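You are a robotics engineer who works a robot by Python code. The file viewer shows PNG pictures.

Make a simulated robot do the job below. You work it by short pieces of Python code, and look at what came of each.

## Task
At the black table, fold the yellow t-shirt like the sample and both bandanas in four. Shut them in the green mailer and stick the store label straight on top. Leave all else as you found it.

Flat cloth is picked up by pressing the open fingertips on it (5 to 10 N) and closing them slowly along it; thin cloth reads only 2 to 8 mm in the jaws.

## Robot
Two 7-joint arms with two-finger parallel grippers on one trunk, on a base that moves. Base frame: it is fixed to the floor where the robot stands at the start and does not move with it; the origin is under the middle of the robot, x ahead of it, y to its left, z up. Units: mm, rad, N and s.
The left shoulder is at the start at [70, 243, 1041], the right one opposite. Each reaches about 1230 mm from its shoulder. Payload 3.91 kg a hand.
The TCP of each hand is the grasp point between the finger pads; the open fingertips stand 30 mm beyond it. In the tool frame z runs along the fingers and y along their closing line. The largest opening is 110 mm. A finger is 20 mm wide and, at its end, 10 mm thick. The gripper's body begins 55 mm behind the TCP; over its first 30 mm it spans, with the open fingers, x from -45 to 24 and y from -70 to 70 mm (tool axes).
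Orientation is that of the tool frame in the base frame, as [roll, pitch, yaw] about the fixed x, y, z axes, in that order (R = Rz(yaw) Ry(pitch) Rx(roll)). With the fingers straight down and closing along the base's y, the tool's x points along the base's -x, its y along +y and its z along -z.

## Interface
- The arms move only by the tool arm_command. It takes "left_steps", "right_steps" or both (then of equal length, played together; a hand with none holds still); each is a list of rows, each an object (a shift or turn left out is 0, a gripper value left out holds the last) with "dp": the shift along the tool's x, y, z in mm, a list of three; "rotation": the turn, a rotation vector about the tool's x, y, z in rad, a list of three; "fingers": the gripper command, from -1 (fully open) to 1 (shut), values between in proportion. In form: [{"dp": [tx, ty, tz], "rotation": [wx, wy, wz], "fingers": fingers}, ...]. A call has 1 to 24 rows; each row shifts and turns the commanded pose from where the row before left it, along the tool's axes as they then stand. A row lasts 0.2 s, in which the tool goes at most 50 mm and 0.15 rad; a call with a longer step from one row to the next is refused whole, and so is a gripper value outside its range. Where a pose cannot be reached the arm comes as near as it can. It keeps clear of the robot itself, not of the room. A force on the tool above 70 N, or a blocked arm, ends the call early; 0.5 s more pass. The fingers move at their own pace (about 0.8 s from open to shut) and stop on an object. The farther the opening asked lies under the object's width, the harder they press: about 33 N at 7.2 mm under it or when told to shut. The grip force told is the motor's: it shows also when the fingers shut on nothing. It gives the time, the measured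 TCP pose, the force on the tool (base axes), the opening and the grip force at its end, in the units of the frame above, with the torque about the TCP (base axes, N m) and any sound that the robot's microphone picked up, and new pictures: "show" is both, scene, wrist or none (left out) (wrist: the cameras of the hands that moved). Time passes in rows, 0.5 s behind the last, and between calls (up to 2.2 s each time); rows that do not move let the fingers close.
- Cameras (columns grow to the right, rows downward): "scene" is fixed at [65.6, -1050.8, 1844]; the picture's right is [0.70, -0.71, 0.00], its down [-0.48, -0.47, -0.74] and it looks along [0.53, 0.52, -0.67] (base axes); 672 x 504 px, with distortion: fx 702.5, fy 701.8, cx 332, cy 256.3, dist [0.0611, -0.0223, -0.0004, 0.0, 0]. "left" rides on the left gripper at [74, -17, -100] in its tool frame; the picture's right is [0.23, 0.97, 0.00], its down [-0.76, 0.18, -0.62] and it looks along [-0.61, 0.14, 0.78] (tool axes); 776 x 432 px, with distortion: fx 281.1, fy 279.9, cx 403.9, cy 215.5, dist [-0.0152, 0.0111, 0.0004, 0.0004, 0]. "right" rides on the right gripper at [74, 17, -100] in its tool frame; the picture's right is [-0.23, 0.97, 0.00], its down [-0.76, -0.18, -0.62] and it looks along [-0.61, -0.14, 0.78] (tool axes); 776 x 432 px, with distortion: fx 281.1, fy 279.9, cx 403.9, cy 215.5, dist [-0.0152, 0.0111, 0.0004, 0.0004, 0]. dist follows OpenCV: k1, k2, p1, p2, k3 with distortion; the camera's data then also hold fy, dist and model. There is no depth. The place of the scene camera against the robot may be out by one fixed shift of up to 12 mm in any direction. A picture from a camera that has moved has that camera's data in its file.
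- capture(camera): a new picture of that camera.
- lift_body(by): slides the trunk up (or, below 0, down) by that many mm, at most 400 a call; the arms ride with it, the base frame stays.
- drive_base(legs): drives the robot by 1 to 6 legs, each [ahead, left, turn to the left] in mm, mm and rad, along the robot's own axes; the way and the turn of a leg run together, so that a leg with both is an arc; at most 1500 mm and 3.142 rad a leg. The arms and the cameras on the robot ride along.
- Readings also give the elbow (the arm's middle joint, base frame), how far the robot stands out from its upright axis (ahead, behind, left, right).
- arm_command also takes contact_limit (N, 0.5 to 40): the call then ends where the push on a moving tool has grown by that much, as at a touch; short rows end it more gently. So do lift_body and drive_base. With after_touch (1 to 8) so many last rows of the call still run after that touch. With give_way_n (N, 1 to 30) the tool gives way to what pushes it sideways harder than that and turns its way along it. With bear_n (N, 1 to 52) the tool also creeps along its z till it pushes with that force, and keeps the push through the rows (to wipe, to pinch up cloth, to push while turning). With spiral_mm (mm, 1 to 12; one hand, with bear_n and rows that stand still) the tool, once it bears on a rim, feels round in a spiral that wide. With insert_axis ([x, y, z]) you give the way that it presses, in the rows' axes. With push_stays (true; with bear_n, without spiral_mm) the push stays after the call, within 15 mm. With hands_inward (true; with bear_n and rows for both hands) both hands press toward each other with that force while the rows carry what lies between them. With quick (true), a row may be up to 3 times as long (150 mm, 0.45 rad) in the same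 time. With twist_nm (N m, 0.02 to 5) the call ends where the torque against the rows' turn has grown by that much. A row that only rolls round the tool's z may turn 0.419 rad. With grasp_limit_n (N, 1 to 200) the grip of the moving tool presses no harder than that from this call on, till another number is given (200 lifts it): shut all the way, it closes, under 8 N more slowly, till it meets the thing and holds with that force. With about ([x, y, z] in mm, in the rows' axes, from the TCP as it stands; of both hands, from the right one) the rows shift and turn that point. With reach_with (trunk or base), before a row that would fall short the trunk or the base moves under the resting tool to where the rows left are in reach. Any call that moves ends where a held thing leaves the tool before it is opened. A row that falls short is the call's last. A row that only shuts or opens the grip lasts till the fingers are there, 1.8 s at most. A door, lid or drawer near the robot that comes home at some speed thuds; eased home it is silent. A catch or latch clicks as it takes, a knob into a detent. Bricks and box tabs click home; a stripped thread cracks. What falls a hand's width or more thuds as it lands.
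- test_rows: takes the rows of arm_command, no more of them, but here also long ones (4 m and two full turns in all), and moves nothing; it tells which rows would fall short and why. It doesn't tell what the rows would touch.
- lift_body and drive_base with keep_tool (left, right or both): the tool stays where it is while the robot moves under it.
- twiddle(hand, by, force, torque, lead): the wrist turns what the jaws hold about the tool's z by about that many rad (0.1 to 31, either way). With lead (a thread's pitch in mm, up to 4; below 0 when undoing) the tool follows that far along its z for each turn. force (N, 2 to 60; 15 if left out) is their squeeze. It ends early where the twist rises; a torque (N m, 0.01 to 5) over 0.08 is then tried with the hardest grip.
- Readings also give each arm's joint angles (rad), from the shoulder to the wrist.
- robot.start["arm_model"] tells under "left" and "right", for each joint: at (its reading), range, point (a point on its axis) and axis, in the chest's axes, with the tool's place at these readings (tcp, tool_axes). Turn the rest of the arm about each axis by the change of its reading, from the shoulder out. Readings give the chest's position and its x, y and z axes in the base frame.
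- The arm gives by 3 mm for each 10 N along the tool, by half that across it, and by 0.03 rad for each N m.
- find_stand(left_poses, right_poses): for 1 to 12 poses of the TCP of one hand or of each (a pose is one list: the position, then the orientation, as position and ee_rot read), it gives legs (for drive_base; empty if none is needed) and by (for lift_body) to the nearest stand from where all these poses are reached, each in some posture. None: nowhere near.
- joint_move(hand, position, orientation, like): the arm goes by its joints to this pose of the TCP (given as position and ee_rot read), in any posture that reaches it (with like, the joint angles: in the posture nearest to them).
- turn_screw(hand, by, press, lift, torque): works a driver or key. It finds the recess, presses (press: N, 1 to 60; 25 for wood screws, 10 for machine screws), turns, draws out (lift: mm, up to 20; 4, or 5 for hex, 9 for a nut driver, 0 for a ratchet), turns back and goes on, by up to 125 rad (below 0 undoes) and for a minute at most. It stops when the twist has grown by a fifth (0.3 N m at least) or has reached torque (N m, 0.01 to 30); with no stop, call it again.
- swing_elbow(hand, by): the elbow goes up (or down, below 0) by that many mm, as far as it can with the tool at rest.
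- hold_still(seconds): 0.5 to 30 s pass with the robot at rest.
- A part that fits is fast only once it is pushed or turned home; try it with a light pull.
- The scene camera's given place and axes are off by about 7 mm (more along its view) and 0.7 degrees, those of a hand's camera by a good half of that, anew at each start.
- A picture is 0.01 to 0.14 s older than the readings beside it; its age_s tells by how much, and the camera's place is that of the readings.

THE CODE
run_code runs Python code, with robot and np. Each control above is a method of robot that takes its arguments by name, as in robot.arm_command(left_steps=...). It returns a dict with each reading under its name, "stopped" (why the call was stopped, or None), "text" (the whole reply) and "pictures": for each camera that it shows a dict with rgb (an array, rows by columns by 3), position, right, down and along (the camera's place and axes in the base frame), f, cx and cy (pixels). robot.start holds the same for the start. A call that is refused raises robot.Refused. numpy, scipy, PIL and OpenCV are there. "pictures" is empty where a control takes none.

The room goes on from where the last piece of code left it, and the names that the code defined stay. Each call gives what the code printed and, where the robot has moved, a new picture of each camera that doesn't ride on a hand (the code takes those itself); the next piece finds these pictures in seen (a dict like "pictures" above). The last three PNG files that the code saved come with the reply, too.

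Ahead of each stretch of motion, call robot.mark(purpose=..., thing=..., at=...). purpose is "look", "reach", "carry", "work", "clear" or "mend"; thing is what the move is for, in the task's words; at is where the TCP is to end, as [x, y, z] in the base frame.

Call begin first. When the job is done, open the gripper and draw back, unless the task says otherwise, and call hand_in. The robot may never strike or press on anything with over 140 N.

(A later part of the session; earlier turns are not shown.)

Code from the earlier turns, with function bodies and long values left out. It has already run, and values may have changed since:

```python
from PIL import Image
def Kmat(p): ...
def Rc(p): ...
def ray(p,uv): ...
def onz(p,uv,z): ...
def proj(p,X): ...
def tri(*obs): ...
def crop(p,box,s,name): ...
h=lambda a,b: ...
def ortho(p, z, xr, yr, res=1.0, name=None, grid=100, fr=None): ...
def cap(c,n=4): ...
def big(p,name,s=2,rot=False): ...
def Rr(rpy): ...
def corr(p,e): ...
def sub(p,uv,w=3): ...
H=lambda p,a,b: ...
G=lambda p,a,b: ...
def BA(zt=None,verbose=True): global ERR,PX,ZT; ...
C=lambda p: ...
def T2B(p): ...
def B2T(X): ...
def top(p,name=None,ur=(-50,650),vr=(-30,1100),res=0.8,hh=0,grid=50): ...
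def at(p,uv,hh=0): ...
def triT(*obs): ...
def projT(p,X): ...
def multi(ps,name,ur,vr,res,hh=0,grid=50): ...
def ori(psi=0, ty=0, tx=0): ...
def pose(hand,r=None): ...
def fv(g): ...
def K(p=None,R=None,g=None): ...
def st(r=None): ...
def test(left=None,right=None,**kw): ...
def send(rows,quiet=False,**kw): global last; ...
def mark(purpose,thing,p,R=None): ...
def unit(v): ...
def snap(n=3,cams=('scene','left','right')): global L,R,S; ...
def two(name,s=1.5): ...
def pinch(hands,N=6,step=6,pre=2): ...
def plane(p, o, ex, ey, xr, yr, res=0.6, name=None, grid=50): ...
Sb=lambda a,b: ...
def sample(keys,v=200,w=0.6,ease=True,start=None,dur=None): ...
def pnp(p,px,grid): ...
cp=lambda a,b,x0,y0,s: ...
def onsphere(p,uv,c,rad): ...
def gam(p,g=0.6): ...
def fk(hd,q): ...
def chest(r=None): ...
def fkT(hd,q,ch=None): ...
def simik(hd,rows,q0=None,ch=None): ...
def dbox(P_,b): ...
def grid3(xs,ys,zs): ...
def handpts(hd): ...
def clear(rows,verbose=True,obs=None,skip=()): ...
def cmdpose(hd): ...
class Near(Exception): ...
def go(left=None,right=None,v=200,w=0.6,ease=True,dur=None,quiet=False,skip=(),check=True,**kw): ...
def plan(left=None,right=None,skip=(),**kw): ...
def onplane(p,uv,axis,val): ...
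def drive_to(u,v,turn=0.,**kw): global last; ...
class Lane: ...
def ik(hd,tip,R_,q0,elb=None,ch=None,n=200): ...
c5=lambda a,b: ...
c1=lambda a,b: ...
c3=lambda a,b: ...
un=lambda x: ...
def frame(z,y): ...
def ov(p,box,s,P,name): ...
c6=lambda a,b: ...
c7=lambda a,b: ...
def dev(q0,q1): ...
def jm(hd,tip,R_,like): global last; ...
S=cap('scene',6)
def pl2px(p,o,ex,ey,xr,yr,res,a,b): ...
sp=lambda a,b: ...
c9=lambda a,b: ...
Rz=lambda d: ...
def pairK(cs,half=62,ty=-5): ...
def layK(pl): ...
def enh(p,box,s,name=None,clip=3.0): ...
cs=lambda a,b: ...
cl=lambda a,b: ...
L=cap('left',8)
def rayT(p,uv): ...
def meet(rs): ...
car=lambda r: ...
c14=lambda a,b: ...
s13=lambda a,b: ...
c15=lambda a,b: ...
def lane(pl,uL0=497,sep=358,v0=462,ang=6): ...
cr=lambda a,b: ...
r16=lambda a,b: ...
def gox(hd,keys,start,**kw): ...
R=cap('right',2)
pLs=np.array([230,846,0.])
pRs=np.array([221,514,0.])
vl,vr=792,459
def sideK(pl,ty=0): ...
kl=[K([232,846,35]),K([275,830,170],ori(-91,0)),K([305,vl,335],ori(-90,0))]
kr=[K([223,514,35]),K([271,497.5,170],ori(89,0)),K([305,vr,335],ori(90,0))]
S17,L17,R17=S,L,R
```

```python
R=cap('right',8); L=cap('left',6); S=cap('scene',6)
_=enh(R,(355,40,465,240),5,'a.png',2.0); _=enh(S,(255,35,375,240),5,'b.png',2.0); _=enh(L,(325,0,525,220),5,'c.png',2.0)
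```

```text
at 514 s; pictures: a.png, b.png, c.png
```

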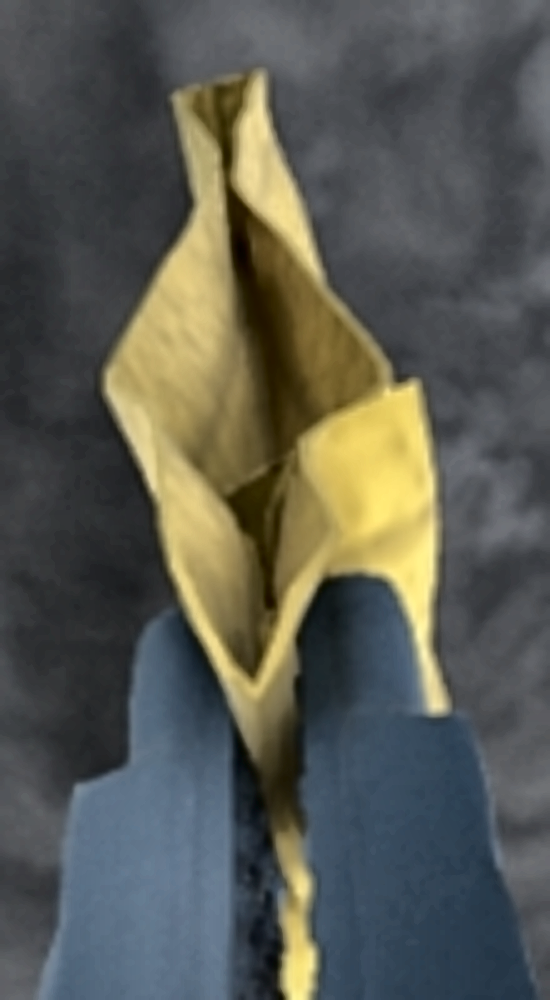

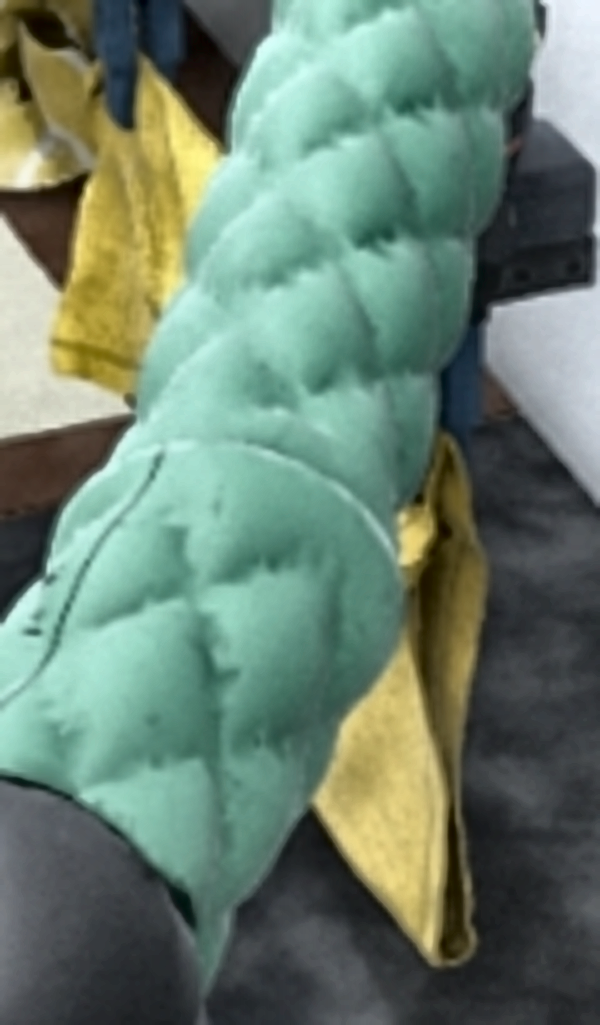

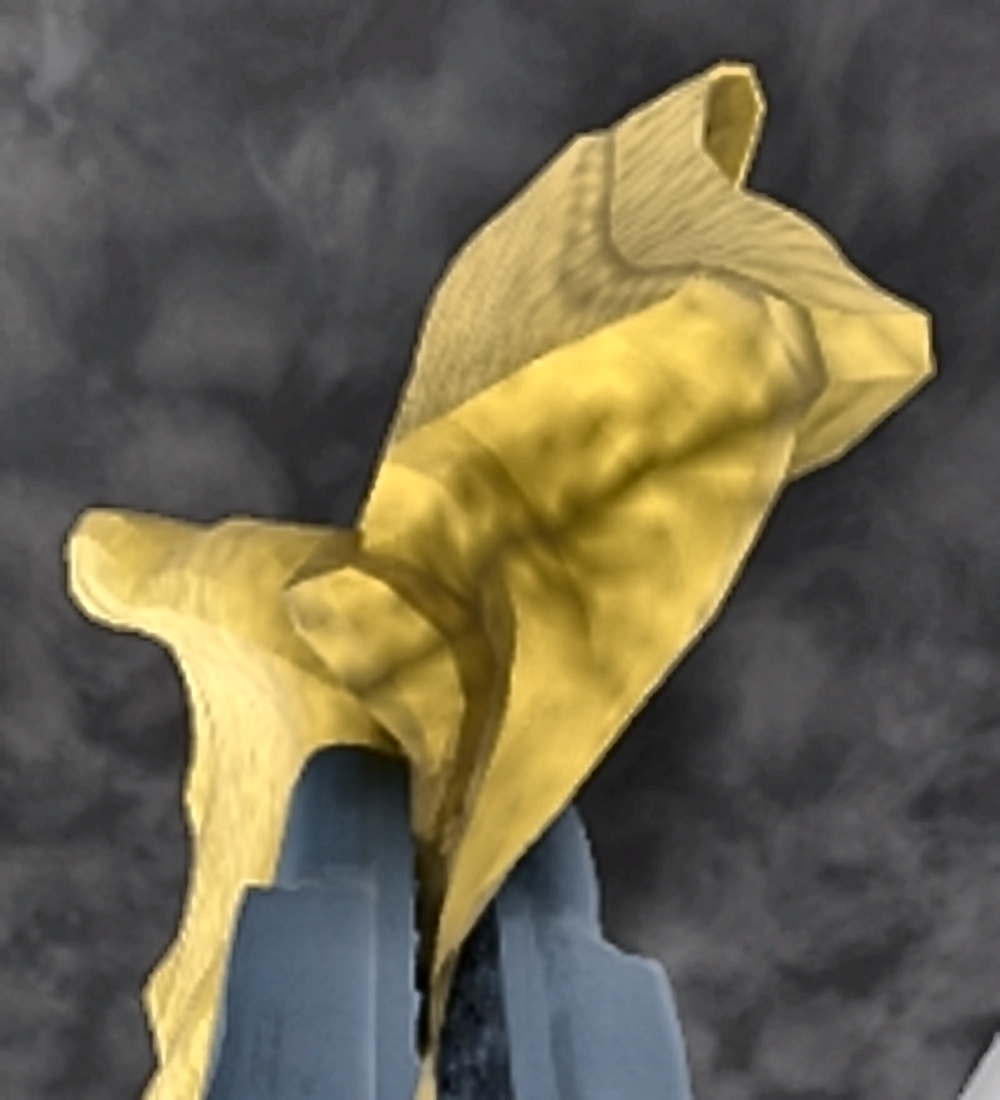

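```python
pl=[(326,313,0),(398,236,2),(440,212,3),(480,160,4),(445,141,5)]
kl,kr=sideK(pl); pl2=[(400,116,12),(345,55,30),(322,22,42)]; k2l,k2r=sideK(pl2)
ok=plan(left=kl+k2l,right=kr+k2r,v=90,w=0.4)
if ok:
    mark('work','yellow t-shirt, fold the sides under',[322,vr,22],ori(90,0,42))
    go(left=kl,right=kr,v=[70,110,80,80,70],w=0.4); snap(2); two('a.png',1.4); multi([S,L,R],'b.png',(250,560),(380,900),0.9,hh=3)
```

```text
near: {} end q/elbow/min elbow h: {'left': ([1.7, 0.91, -1.95, 2.04, 0.74, -1.06, -0.13], [-68.0, 1211.0, 331.0], 331), 'right': ([1.67, 0.67, -1.91, 1.99, 0.74, -1.18, 0.0], [8.0, 10.0, 333.0], 333)}
28 rows: every row is in reach
l tip [445.4 792.  141.6] z [ 0.09 -0.   -1.  ] x [-0.  1. -0.] gap 5.2 gf 33.0 F [0.1 0.7 0.2] elb [  14. 1095.  401.] j [1.81, 0.64, -1.83, 1.39, 1.71, -1.42, -0.84]
r tip [445.  459.8 142. ] z [ 0.09 -0.   -1.  ] x [ 0. -1.  0.] gap 4.3 gf 33.0 F [-0.2 -0.3  0.1] elb [ 53. 109. 391.] j [1.76, 0.45, -1.75, 1.33, 1.68, -1.45, -0.72]
clock: 518.4 | left joints allow a turn about the tool's z of: [2.094, -3.84] | right joints allow a turn about the tool's z of: [3.665, -2.269] | stops so far: 1 | stopped: None | chest z 1105.8
at 519 s; pictures: scene, a.png, b.png
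```

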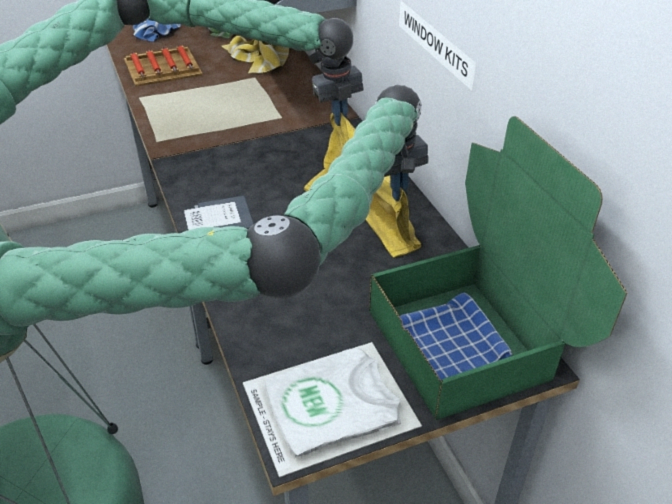

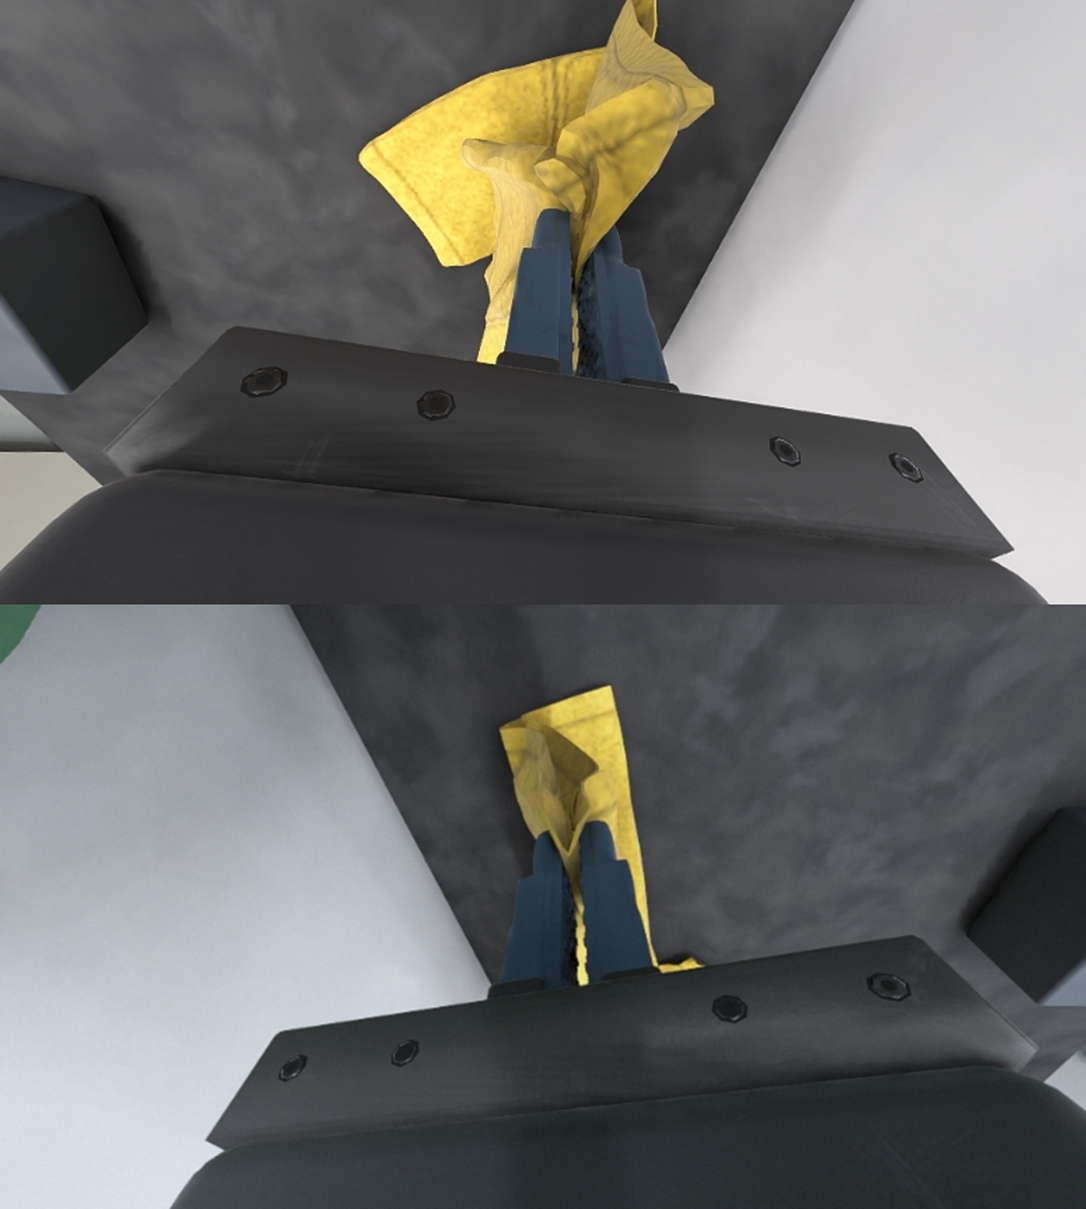

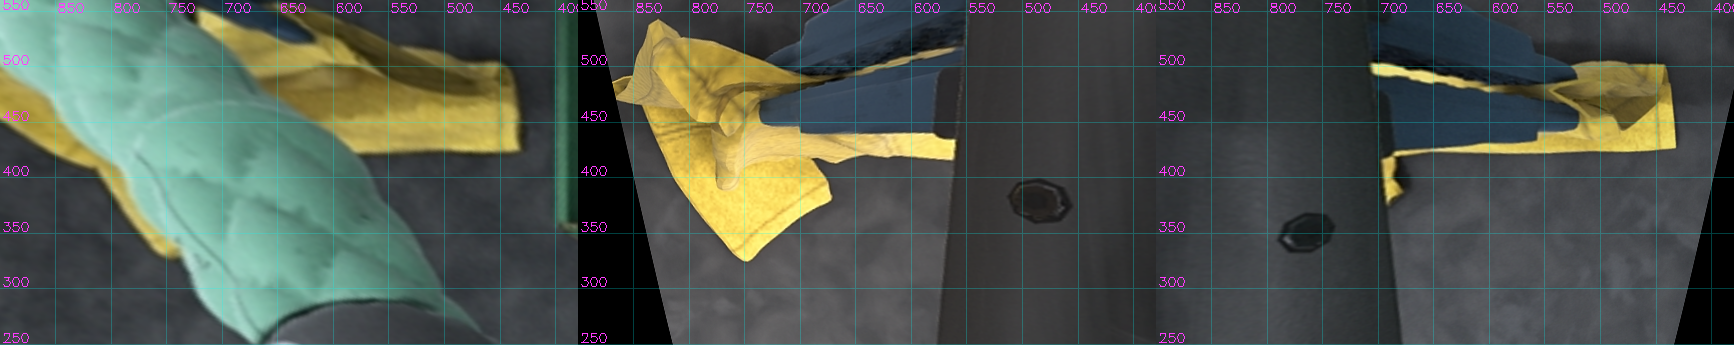

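```python
X,e=triT((S17,cp(55,368,255,35,5)),(L17,cp(72,540,325,0,5))); print(X,e,X-[304,791.6,335.4])
X2,e=triT((S17,cp(130,405,255,35,5)),(L17,cp(148,995,325,0,5))); print(X2,e)
pL=pose('left')[0]; print(onsphere(L,(464/1.4,148/1.4),pL,np.linalg.norm(X-[304,791.6,335.4])))
_=enh(L,(240,0,525,280),4,'a.png',2.0); _=enh(S,(290,90,440,270),6,'b.png',2.0)
```

```text
[250.5 778.3 230.5] [2.4, 2.4] [ -53.5  -13.3 -104.9]
[268.5 704.6 248.3] [3.3, 3.3]
[array([411.9, 852.5, 237.8]), array([393.9, 780.2,  35.5])]
at 519 s; pictures: a.png, b.png
```

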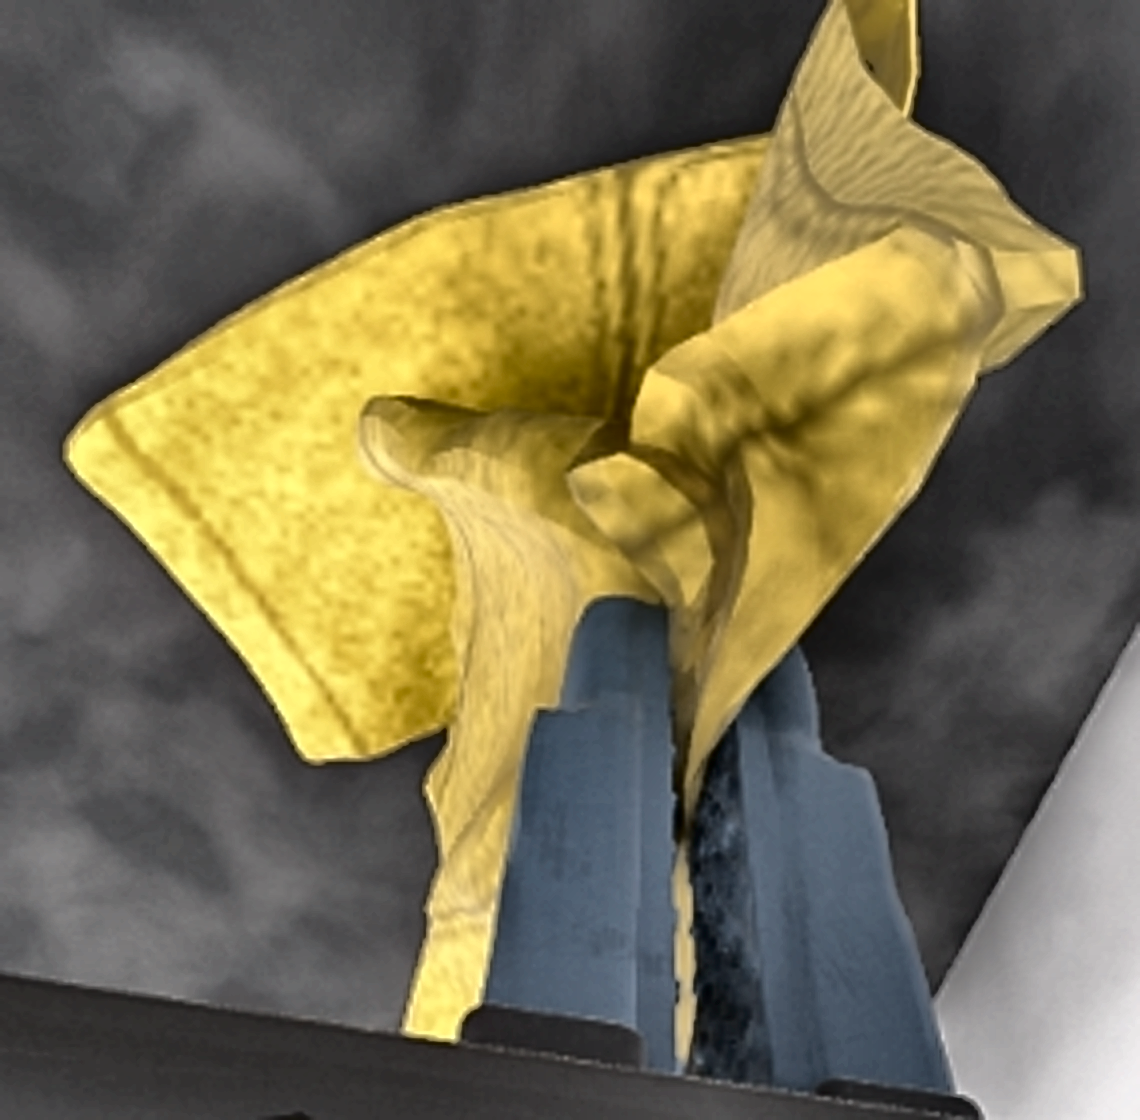

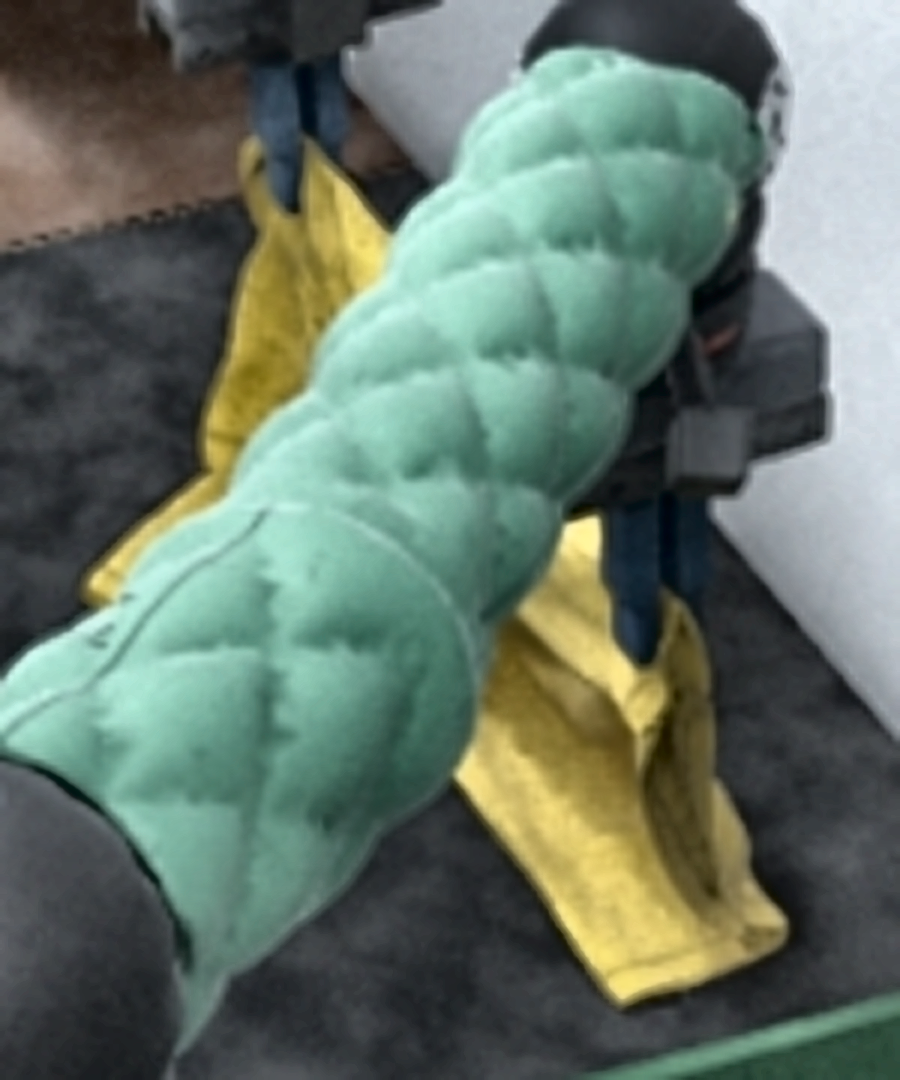

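```python
kl,_=sideK([(456,130,30),(428,110,32),(375,55,38),(353,28,43)])
_,kr=sideK([(452,138,22),(428,113,28),(375,55,38),(353,28,43)])
if plan(left=kl[:1],right=kr[:1],v=70,w=0.4):
    go(left=kl[:1],right=kr[:1],v=70,w=0.45,quiet=True); L=cap('left',2); a=enh(L,(240,0,525,280),2,None,1.5)
    print(onsphere(L,(360,105),pose('left')[0],118))
    Image.fromarray(a).save('a.png')
```

```text
near: {} end q/elbow/min elbow h: {'left': ([1.82, 0.75, -1.88, 1.63, 1.3, -1.1, -0.57], [-12.0, 1145.0, 391.0], 391), 'right': ([1.78, 0.52, -1.79, 1.51, 1.42, -1.25, -0.55], [42.0, 79.0, 395.0], 390)}
7 rows: every row is in reach
[array([388.1, 852.9, 204.4]), array([477.8, 783.8,  13.8])]
at 522 s; pictures: scene, a.png
```

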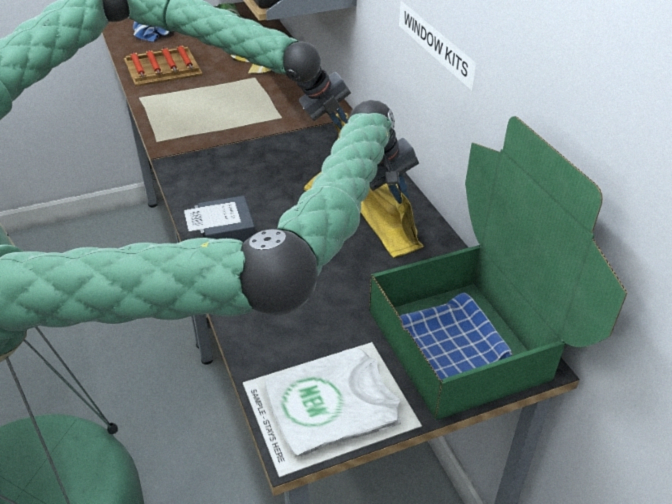

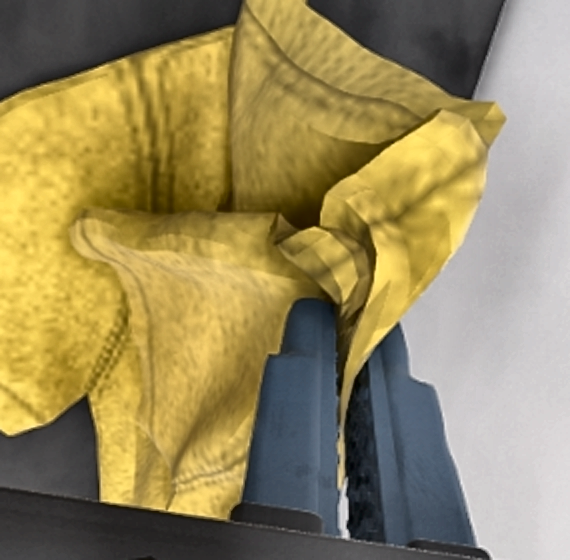

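```python
st()
snap(40)
two('a.png',1.2)
```

```text
l tip [456.5 792.5 129.5] z [ 0.5   0.   -0.86] x [-0.  1.  0.] gap 5.2 gf 32.6 F [0.4 0.6 0.3] elb [ -18. 1141.  395.] j [1.82, 0.75, -1.88, 1.63, 1.29, -1.1, -0.57]
r tip [452.  459.1 137.1] z [ 0.37 -0.   -0.93] x [-0. -1.  0.] gap 4.3 gf 32.7 F [-0.2 -0.3 -0.6] elb [ 37.  76. 396.] j [1.78, 0.52, -1.79, 1.51, 1.42, -1.25, -0.55]
clock: 520.6 | left joints allow a turn about the tool's z of: [2.443, -3.665] | right joints allow a turn about the tool's z of: [3.665, -2.443] | stops so far: 1 | stopped: None | chest z 1106.4
at 522 s; pictures: a.png
```

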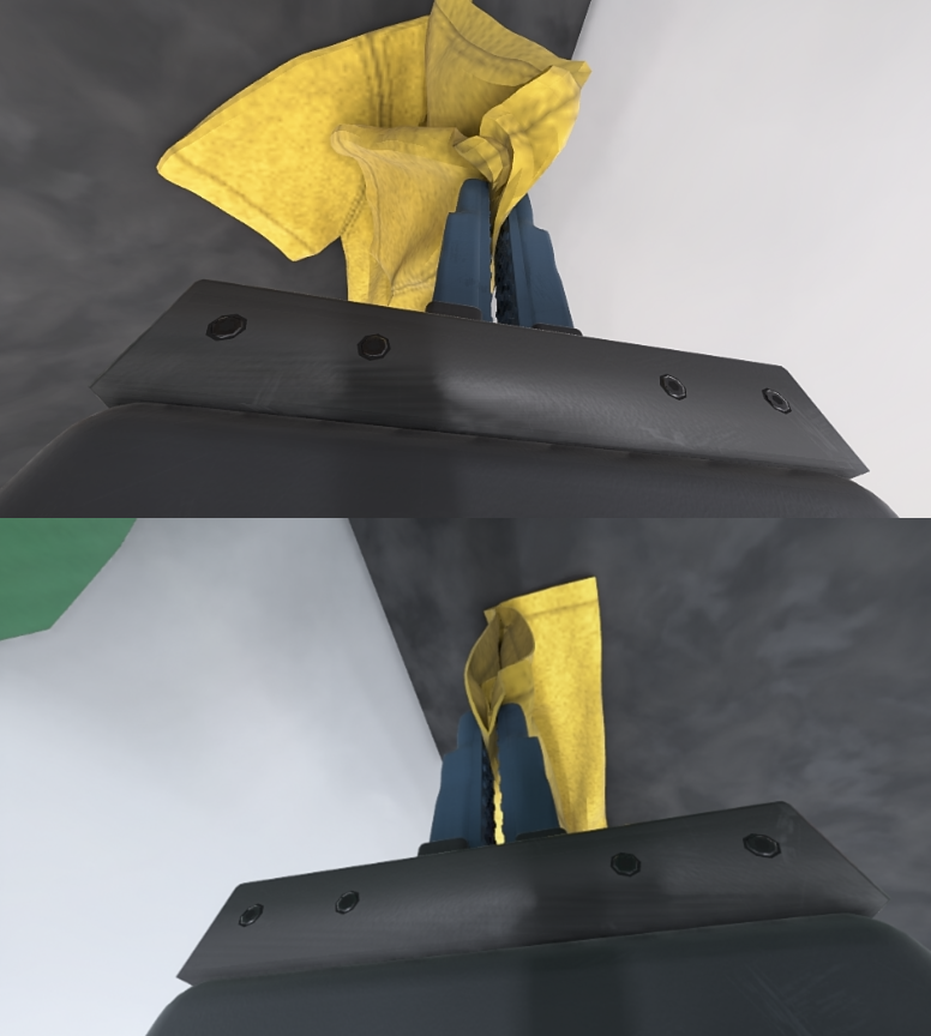

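```python
crop(S,(150,60,500,330),3,'b.png')
Image.fromarray(S['rgb']).resize((1344,1008),Image.LANCZOS).save('c.png')
print(plan(*sideK([(428,110,32),(375,55,38),(353,28,43)])))
```

```text
near: {} end q/elbow/min elbow h: {'left': ([1.7, 0.89, -1.95, 1.98, 0.75, -1.04, -0.15], [-57.0, 1202.0, 335.0], 335), 'right': ([1.68, 0.65, -1.92, 1.93, 0.75, -1.14, -0.02], [14.0, 20.0, 340.0], 340)}
6 rows: every row is in reach
True
at 522 s; pictures: scene, b.png, c.png
```

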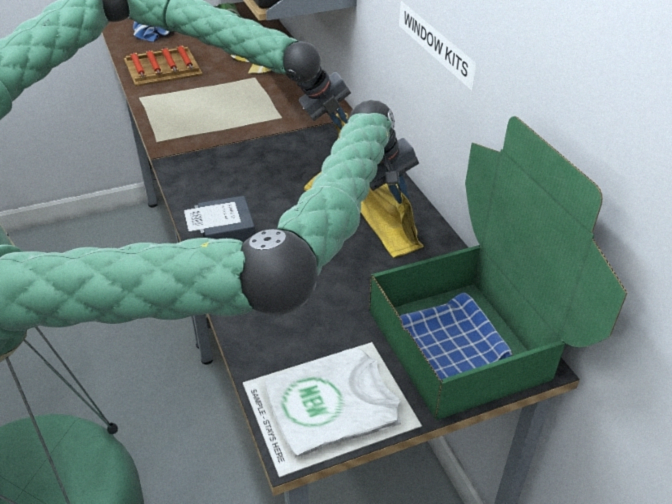

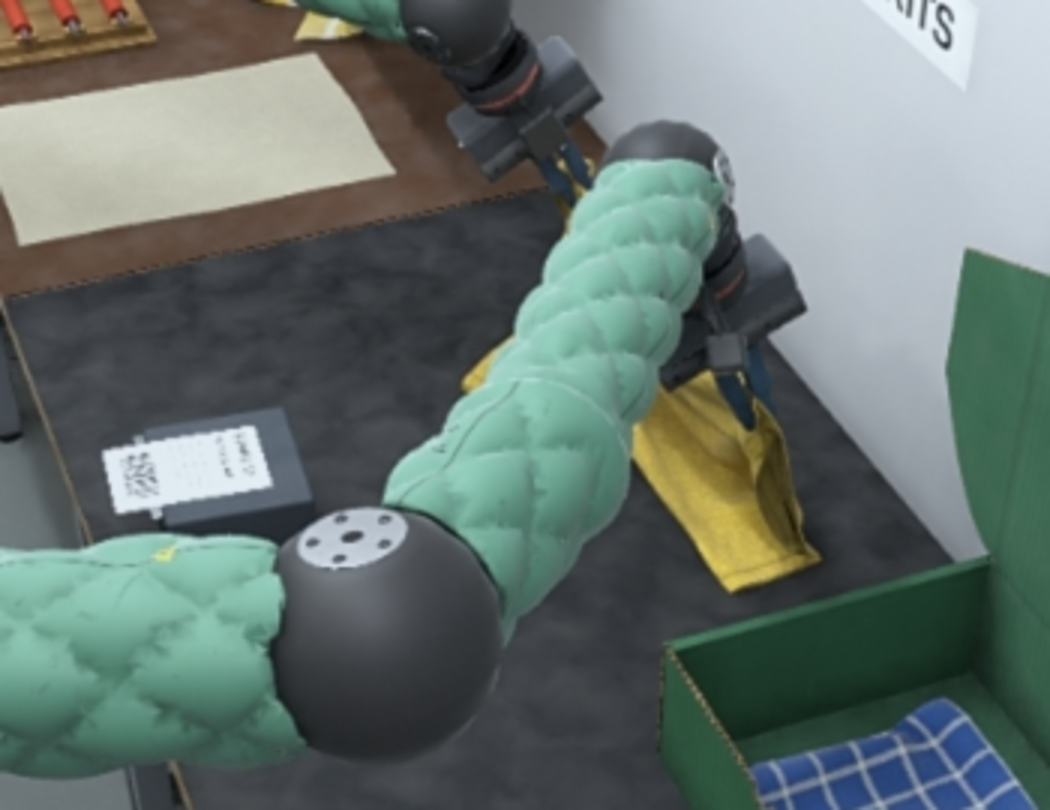

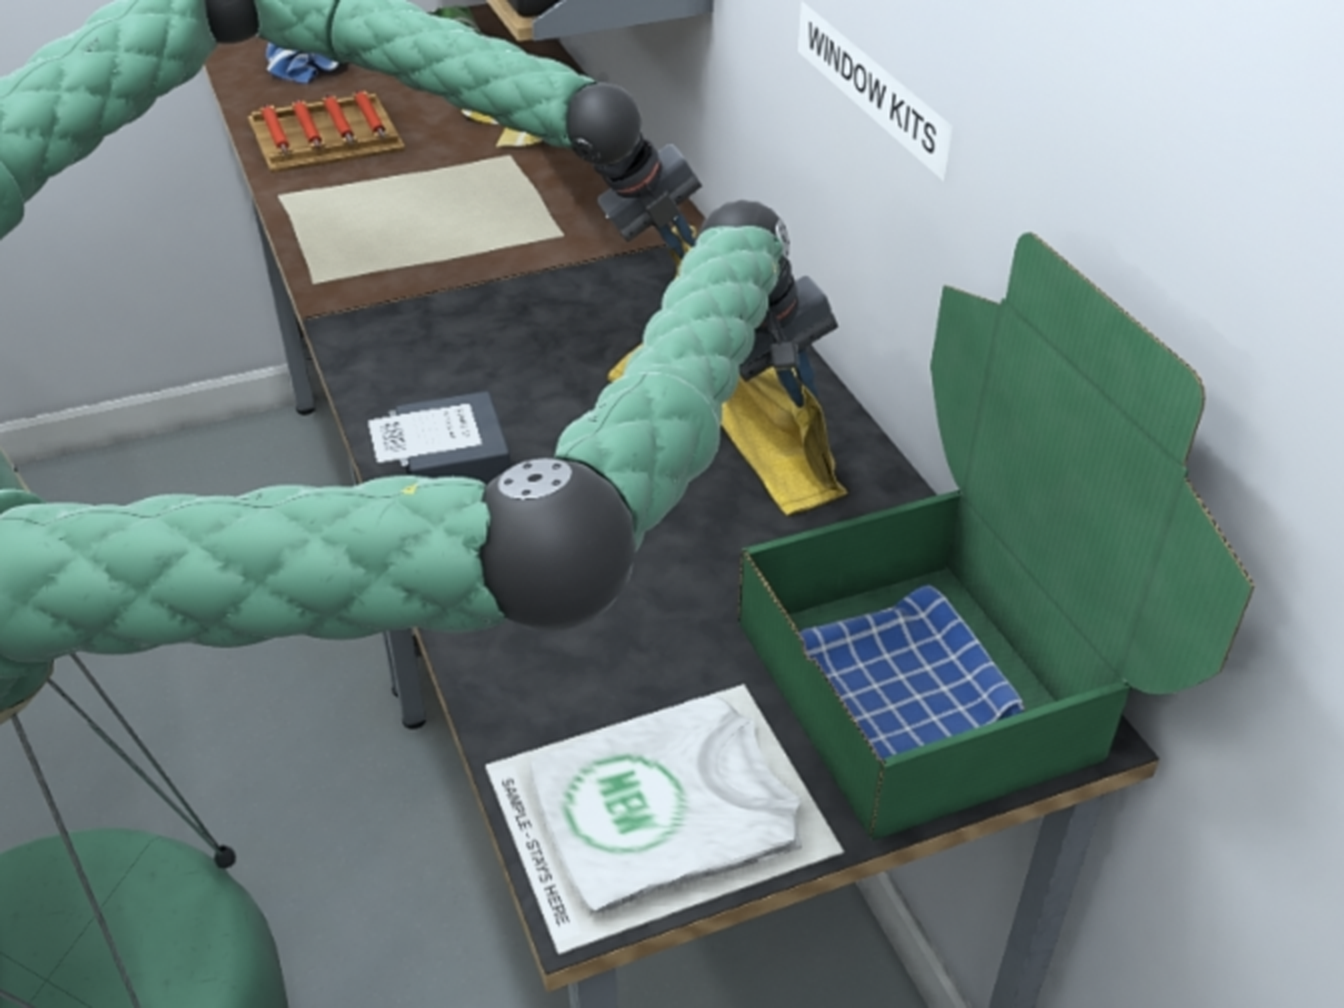

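```python
kl2,kr2=sideK([(428,112,32),(394,84,36),(367,51,40),(353,29,43)])
kr2[0]=K([428,vr,114],ori(90,0,28))
mark('work','yellow t-shirt',np.array([353,vl,29]),ori(-90,0,-43))
go(left=kl2,right=kr2,v=70,w=0.4)
st()
```

```text
l tip [353.4 791.7  29.8] z [ 0.68  0.   -0.73] x [-0.  1. -0.] gap 5.1 gf 32.9 F [0.3 0.8 0.4] elb [ -61. 1198.  339.] j [1.71, 0.89, -1.95, 1.98, 0.76, -1.04, -0.15]
r tip [353.1 459.4  28.6] z [ 0.68  0.   -0.73] x [-0. -1. -0.] gap 4.3 gf 32.6 F [-0.4 -0.5 -0.7] elb [  9.  14. 336.] j [1.67, 0.65, -1.9, 1.93, 0.75, -1.15, -0.02]
clock: 524.6 | left joints allow a turn about the tool's z of: [3.142, -4.712] | right joints allow a turn about the tool's z of: [4.363, -3.491] | stops so far: 1 | stopped: None | chest z 1106.1
l tip [353.4 791.7  29.8] z [ 0.68  0.   -0.73] x [-0.  1. -0.] gap 5.1 gf 32.9 F [0.3 0.8 0.4] elb [ -61. 1198.  339.] j [1.71, 0.89, -1.95, 1.98, 0.76, -1.04, -0.15]
r tip [353.1 459.4  28.6] z [ 0.68  0.   -0.73] x [-0. -1. -0.] gap 4.3 gf 32.6 F [-0.4 -0.5 -0.7] elb [  9.  14. 336.] j [1.67, 0.65, -1.9, 1.93, 0.75, -1.15, -0.02]
clock: 524.6 | left joints allow a turn about the tool's z of: [3.142, -4.712] | right joints allow a turn about the tool's z of: [4.363, -3.491] | stops so far: 1 | stopped: None | chest z 1106.1
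at 525 s; pictures: scene
```

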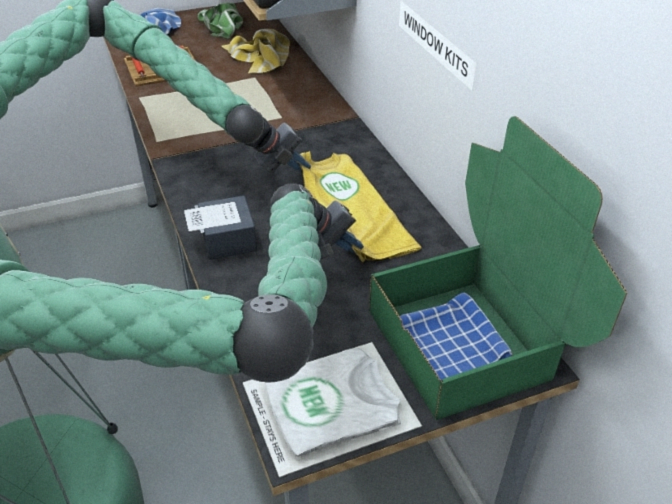

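```python
snap(5)
two('a.png',1.2)
crop(S,(230,100,480,290),4,'b.png')
multi([S,L,R],'c.png',(250,600),(380,930),1.0,hh=5)
```

```text
at 525 s; pictures: a.png, b.png, c.png
```

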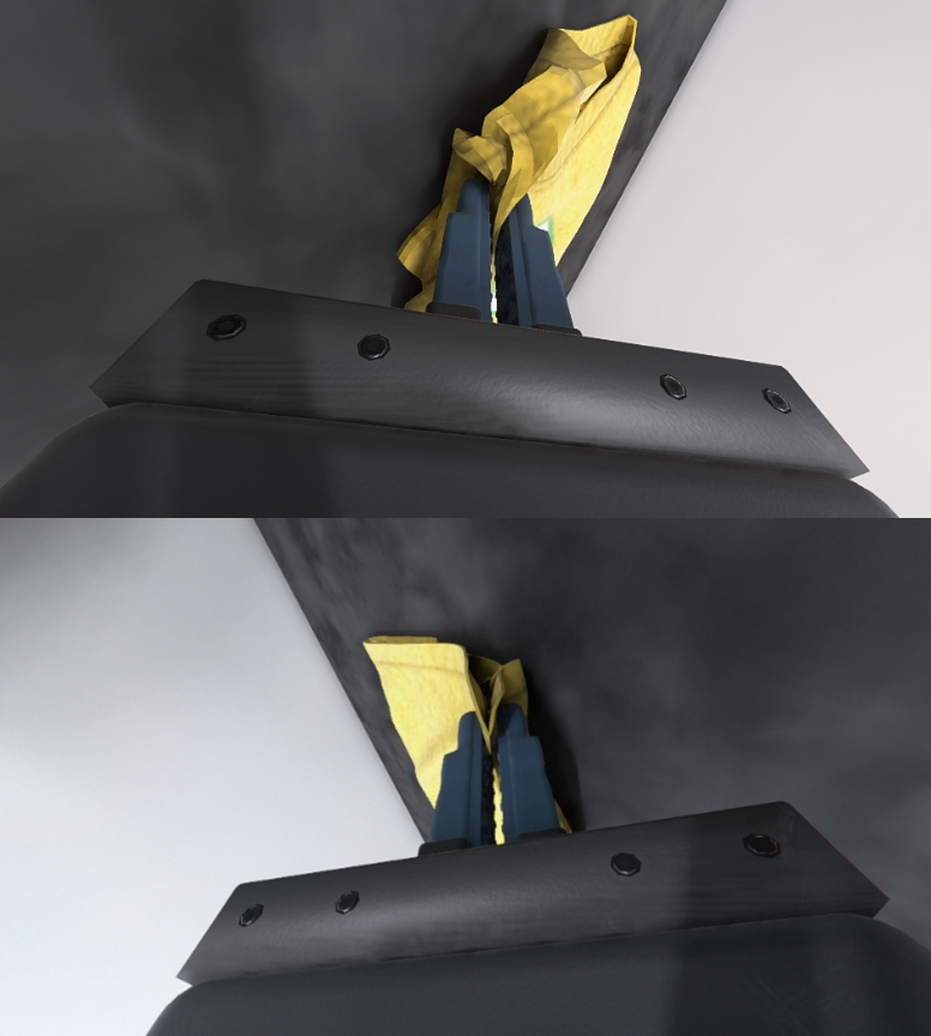

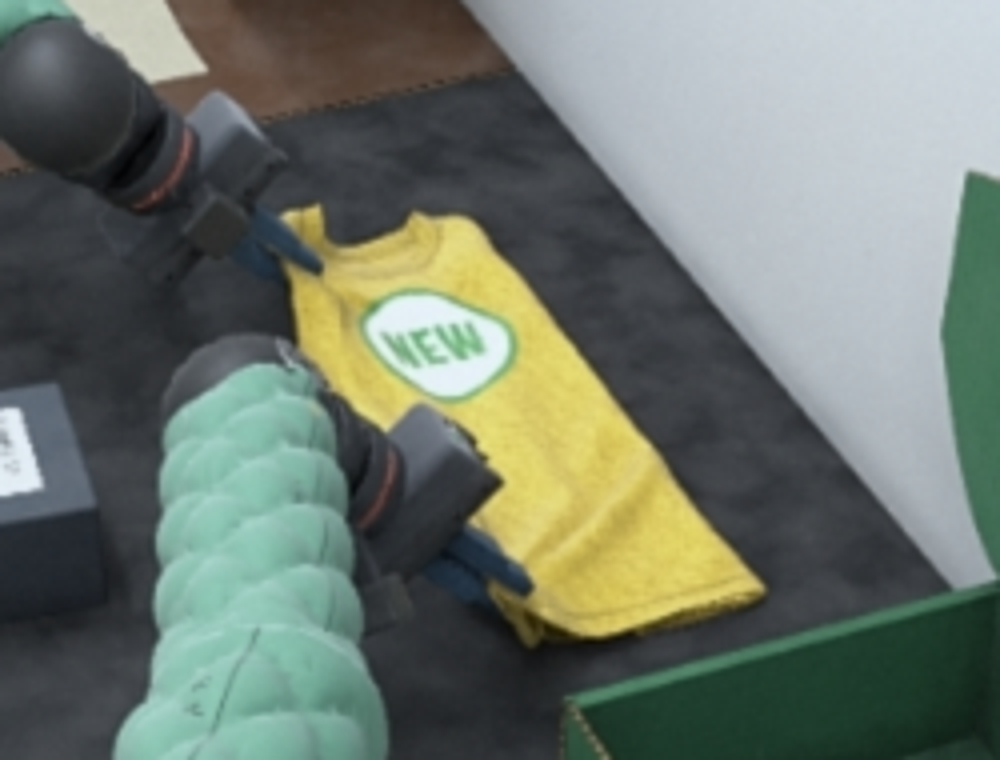

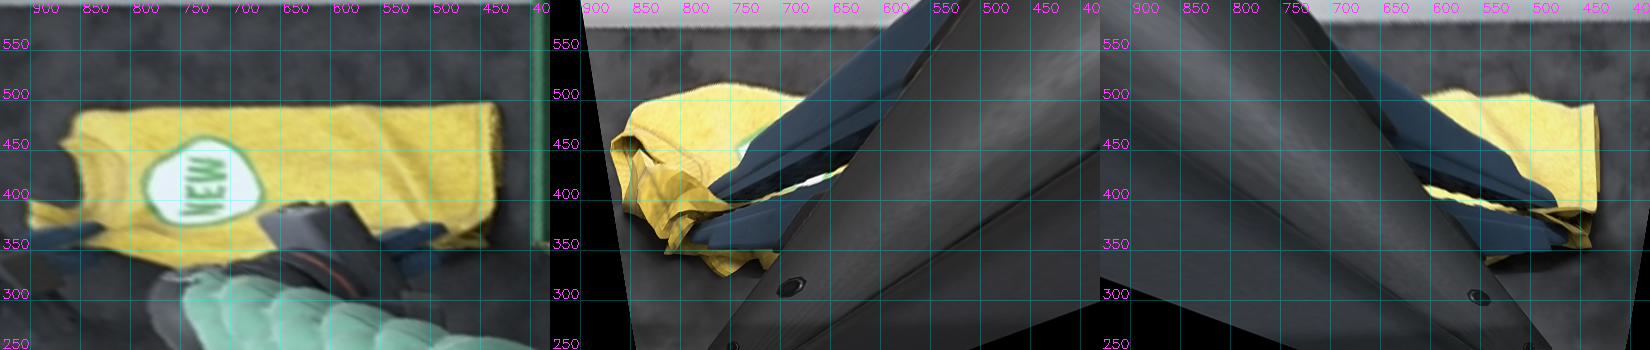

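```python
enh(L,(290,0,560,280),4,'a.png',2)
enh(R,(280,70,500,290),4.5,'b.png',2)
```

```text
at 525 s; pictures: a.png, b.png
```

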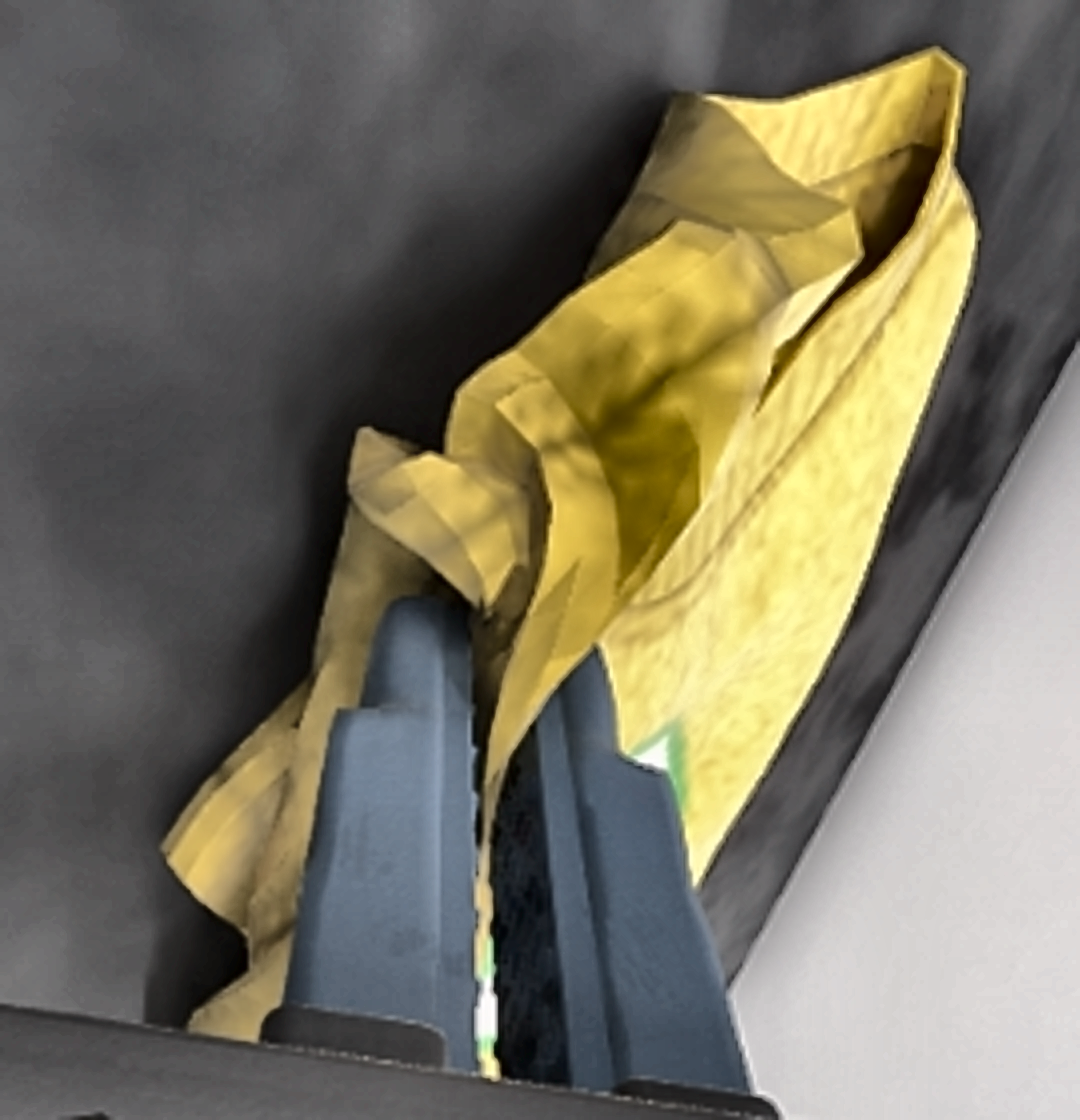

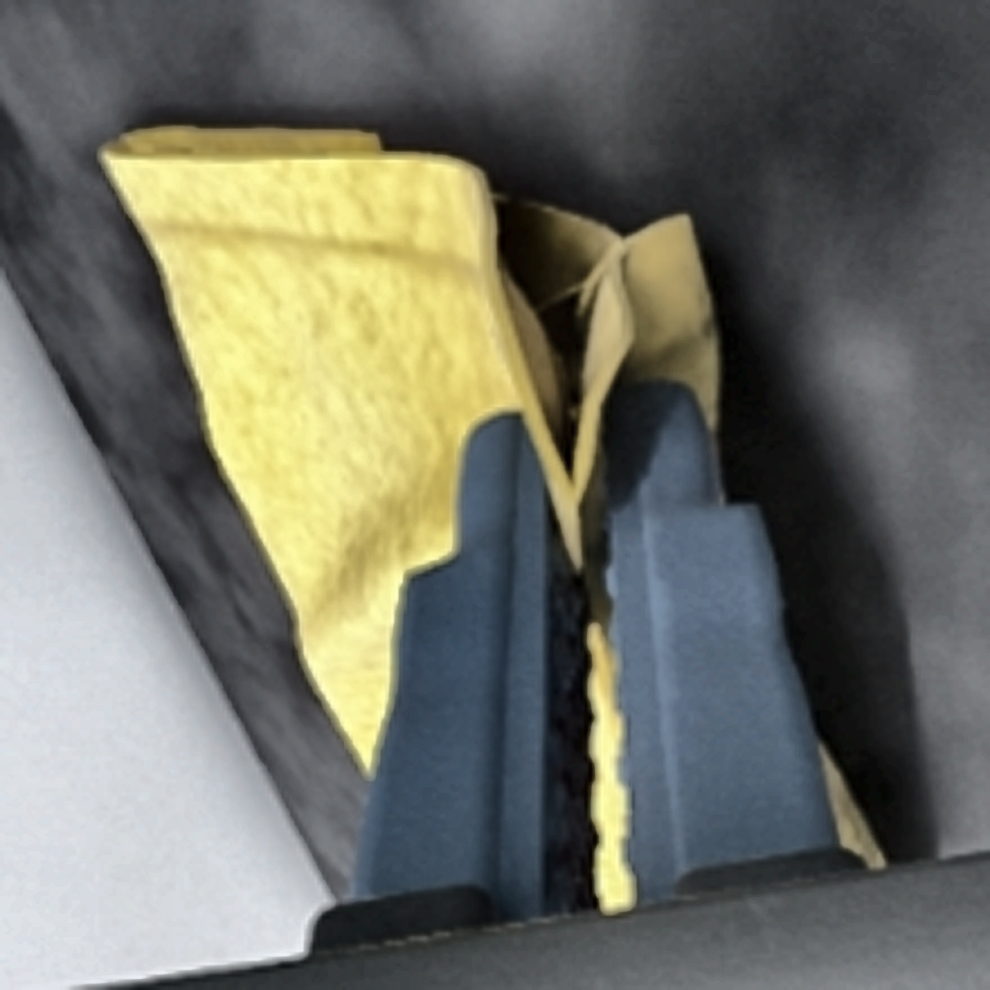

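```python
kl=[K([346,vl,22],ori(-90,0,-45))]; kr=[K([345,vr,19],ori(90,0,45))]
mark('work','yellow t-shirt',np.array([346,vl,22]),ori(-90,0,-45))
go(left=kl,right=kr,v=40,w=0.3,quiet=True)
print(pose('left')[0],pose('right')[0])
import inspect
snap(3); two('a.png',1.2)
```

```text
[345.38404485 791.80407663  21.76527902] [345.3069488  458.64552133  19.96522606]
at 526 s; pictures: scene, a.png
```

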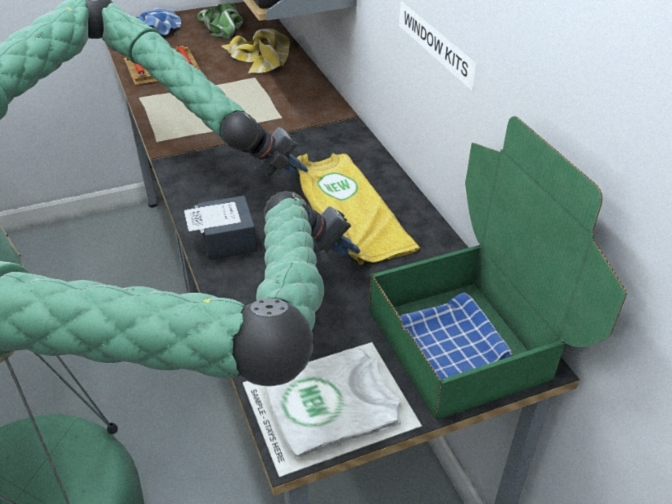

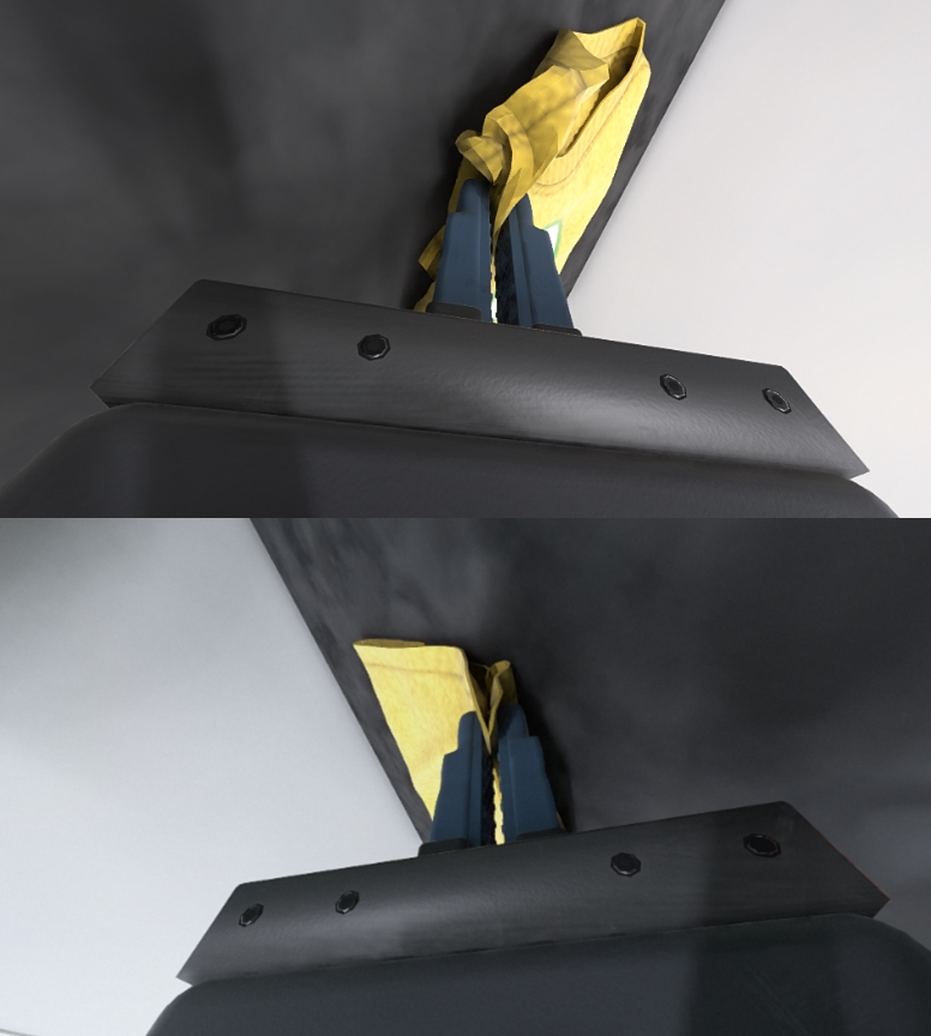

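```python
snap(8)
enh(R,(280,80,480,260),5,'b.png',2)
crop(S,(320,215,430,275),9,'c.png')
enh(L,(320,0,570,280),4,'a.png',2)
```

```text
at 526 s; pictures: b.png, c.png, a.png
```

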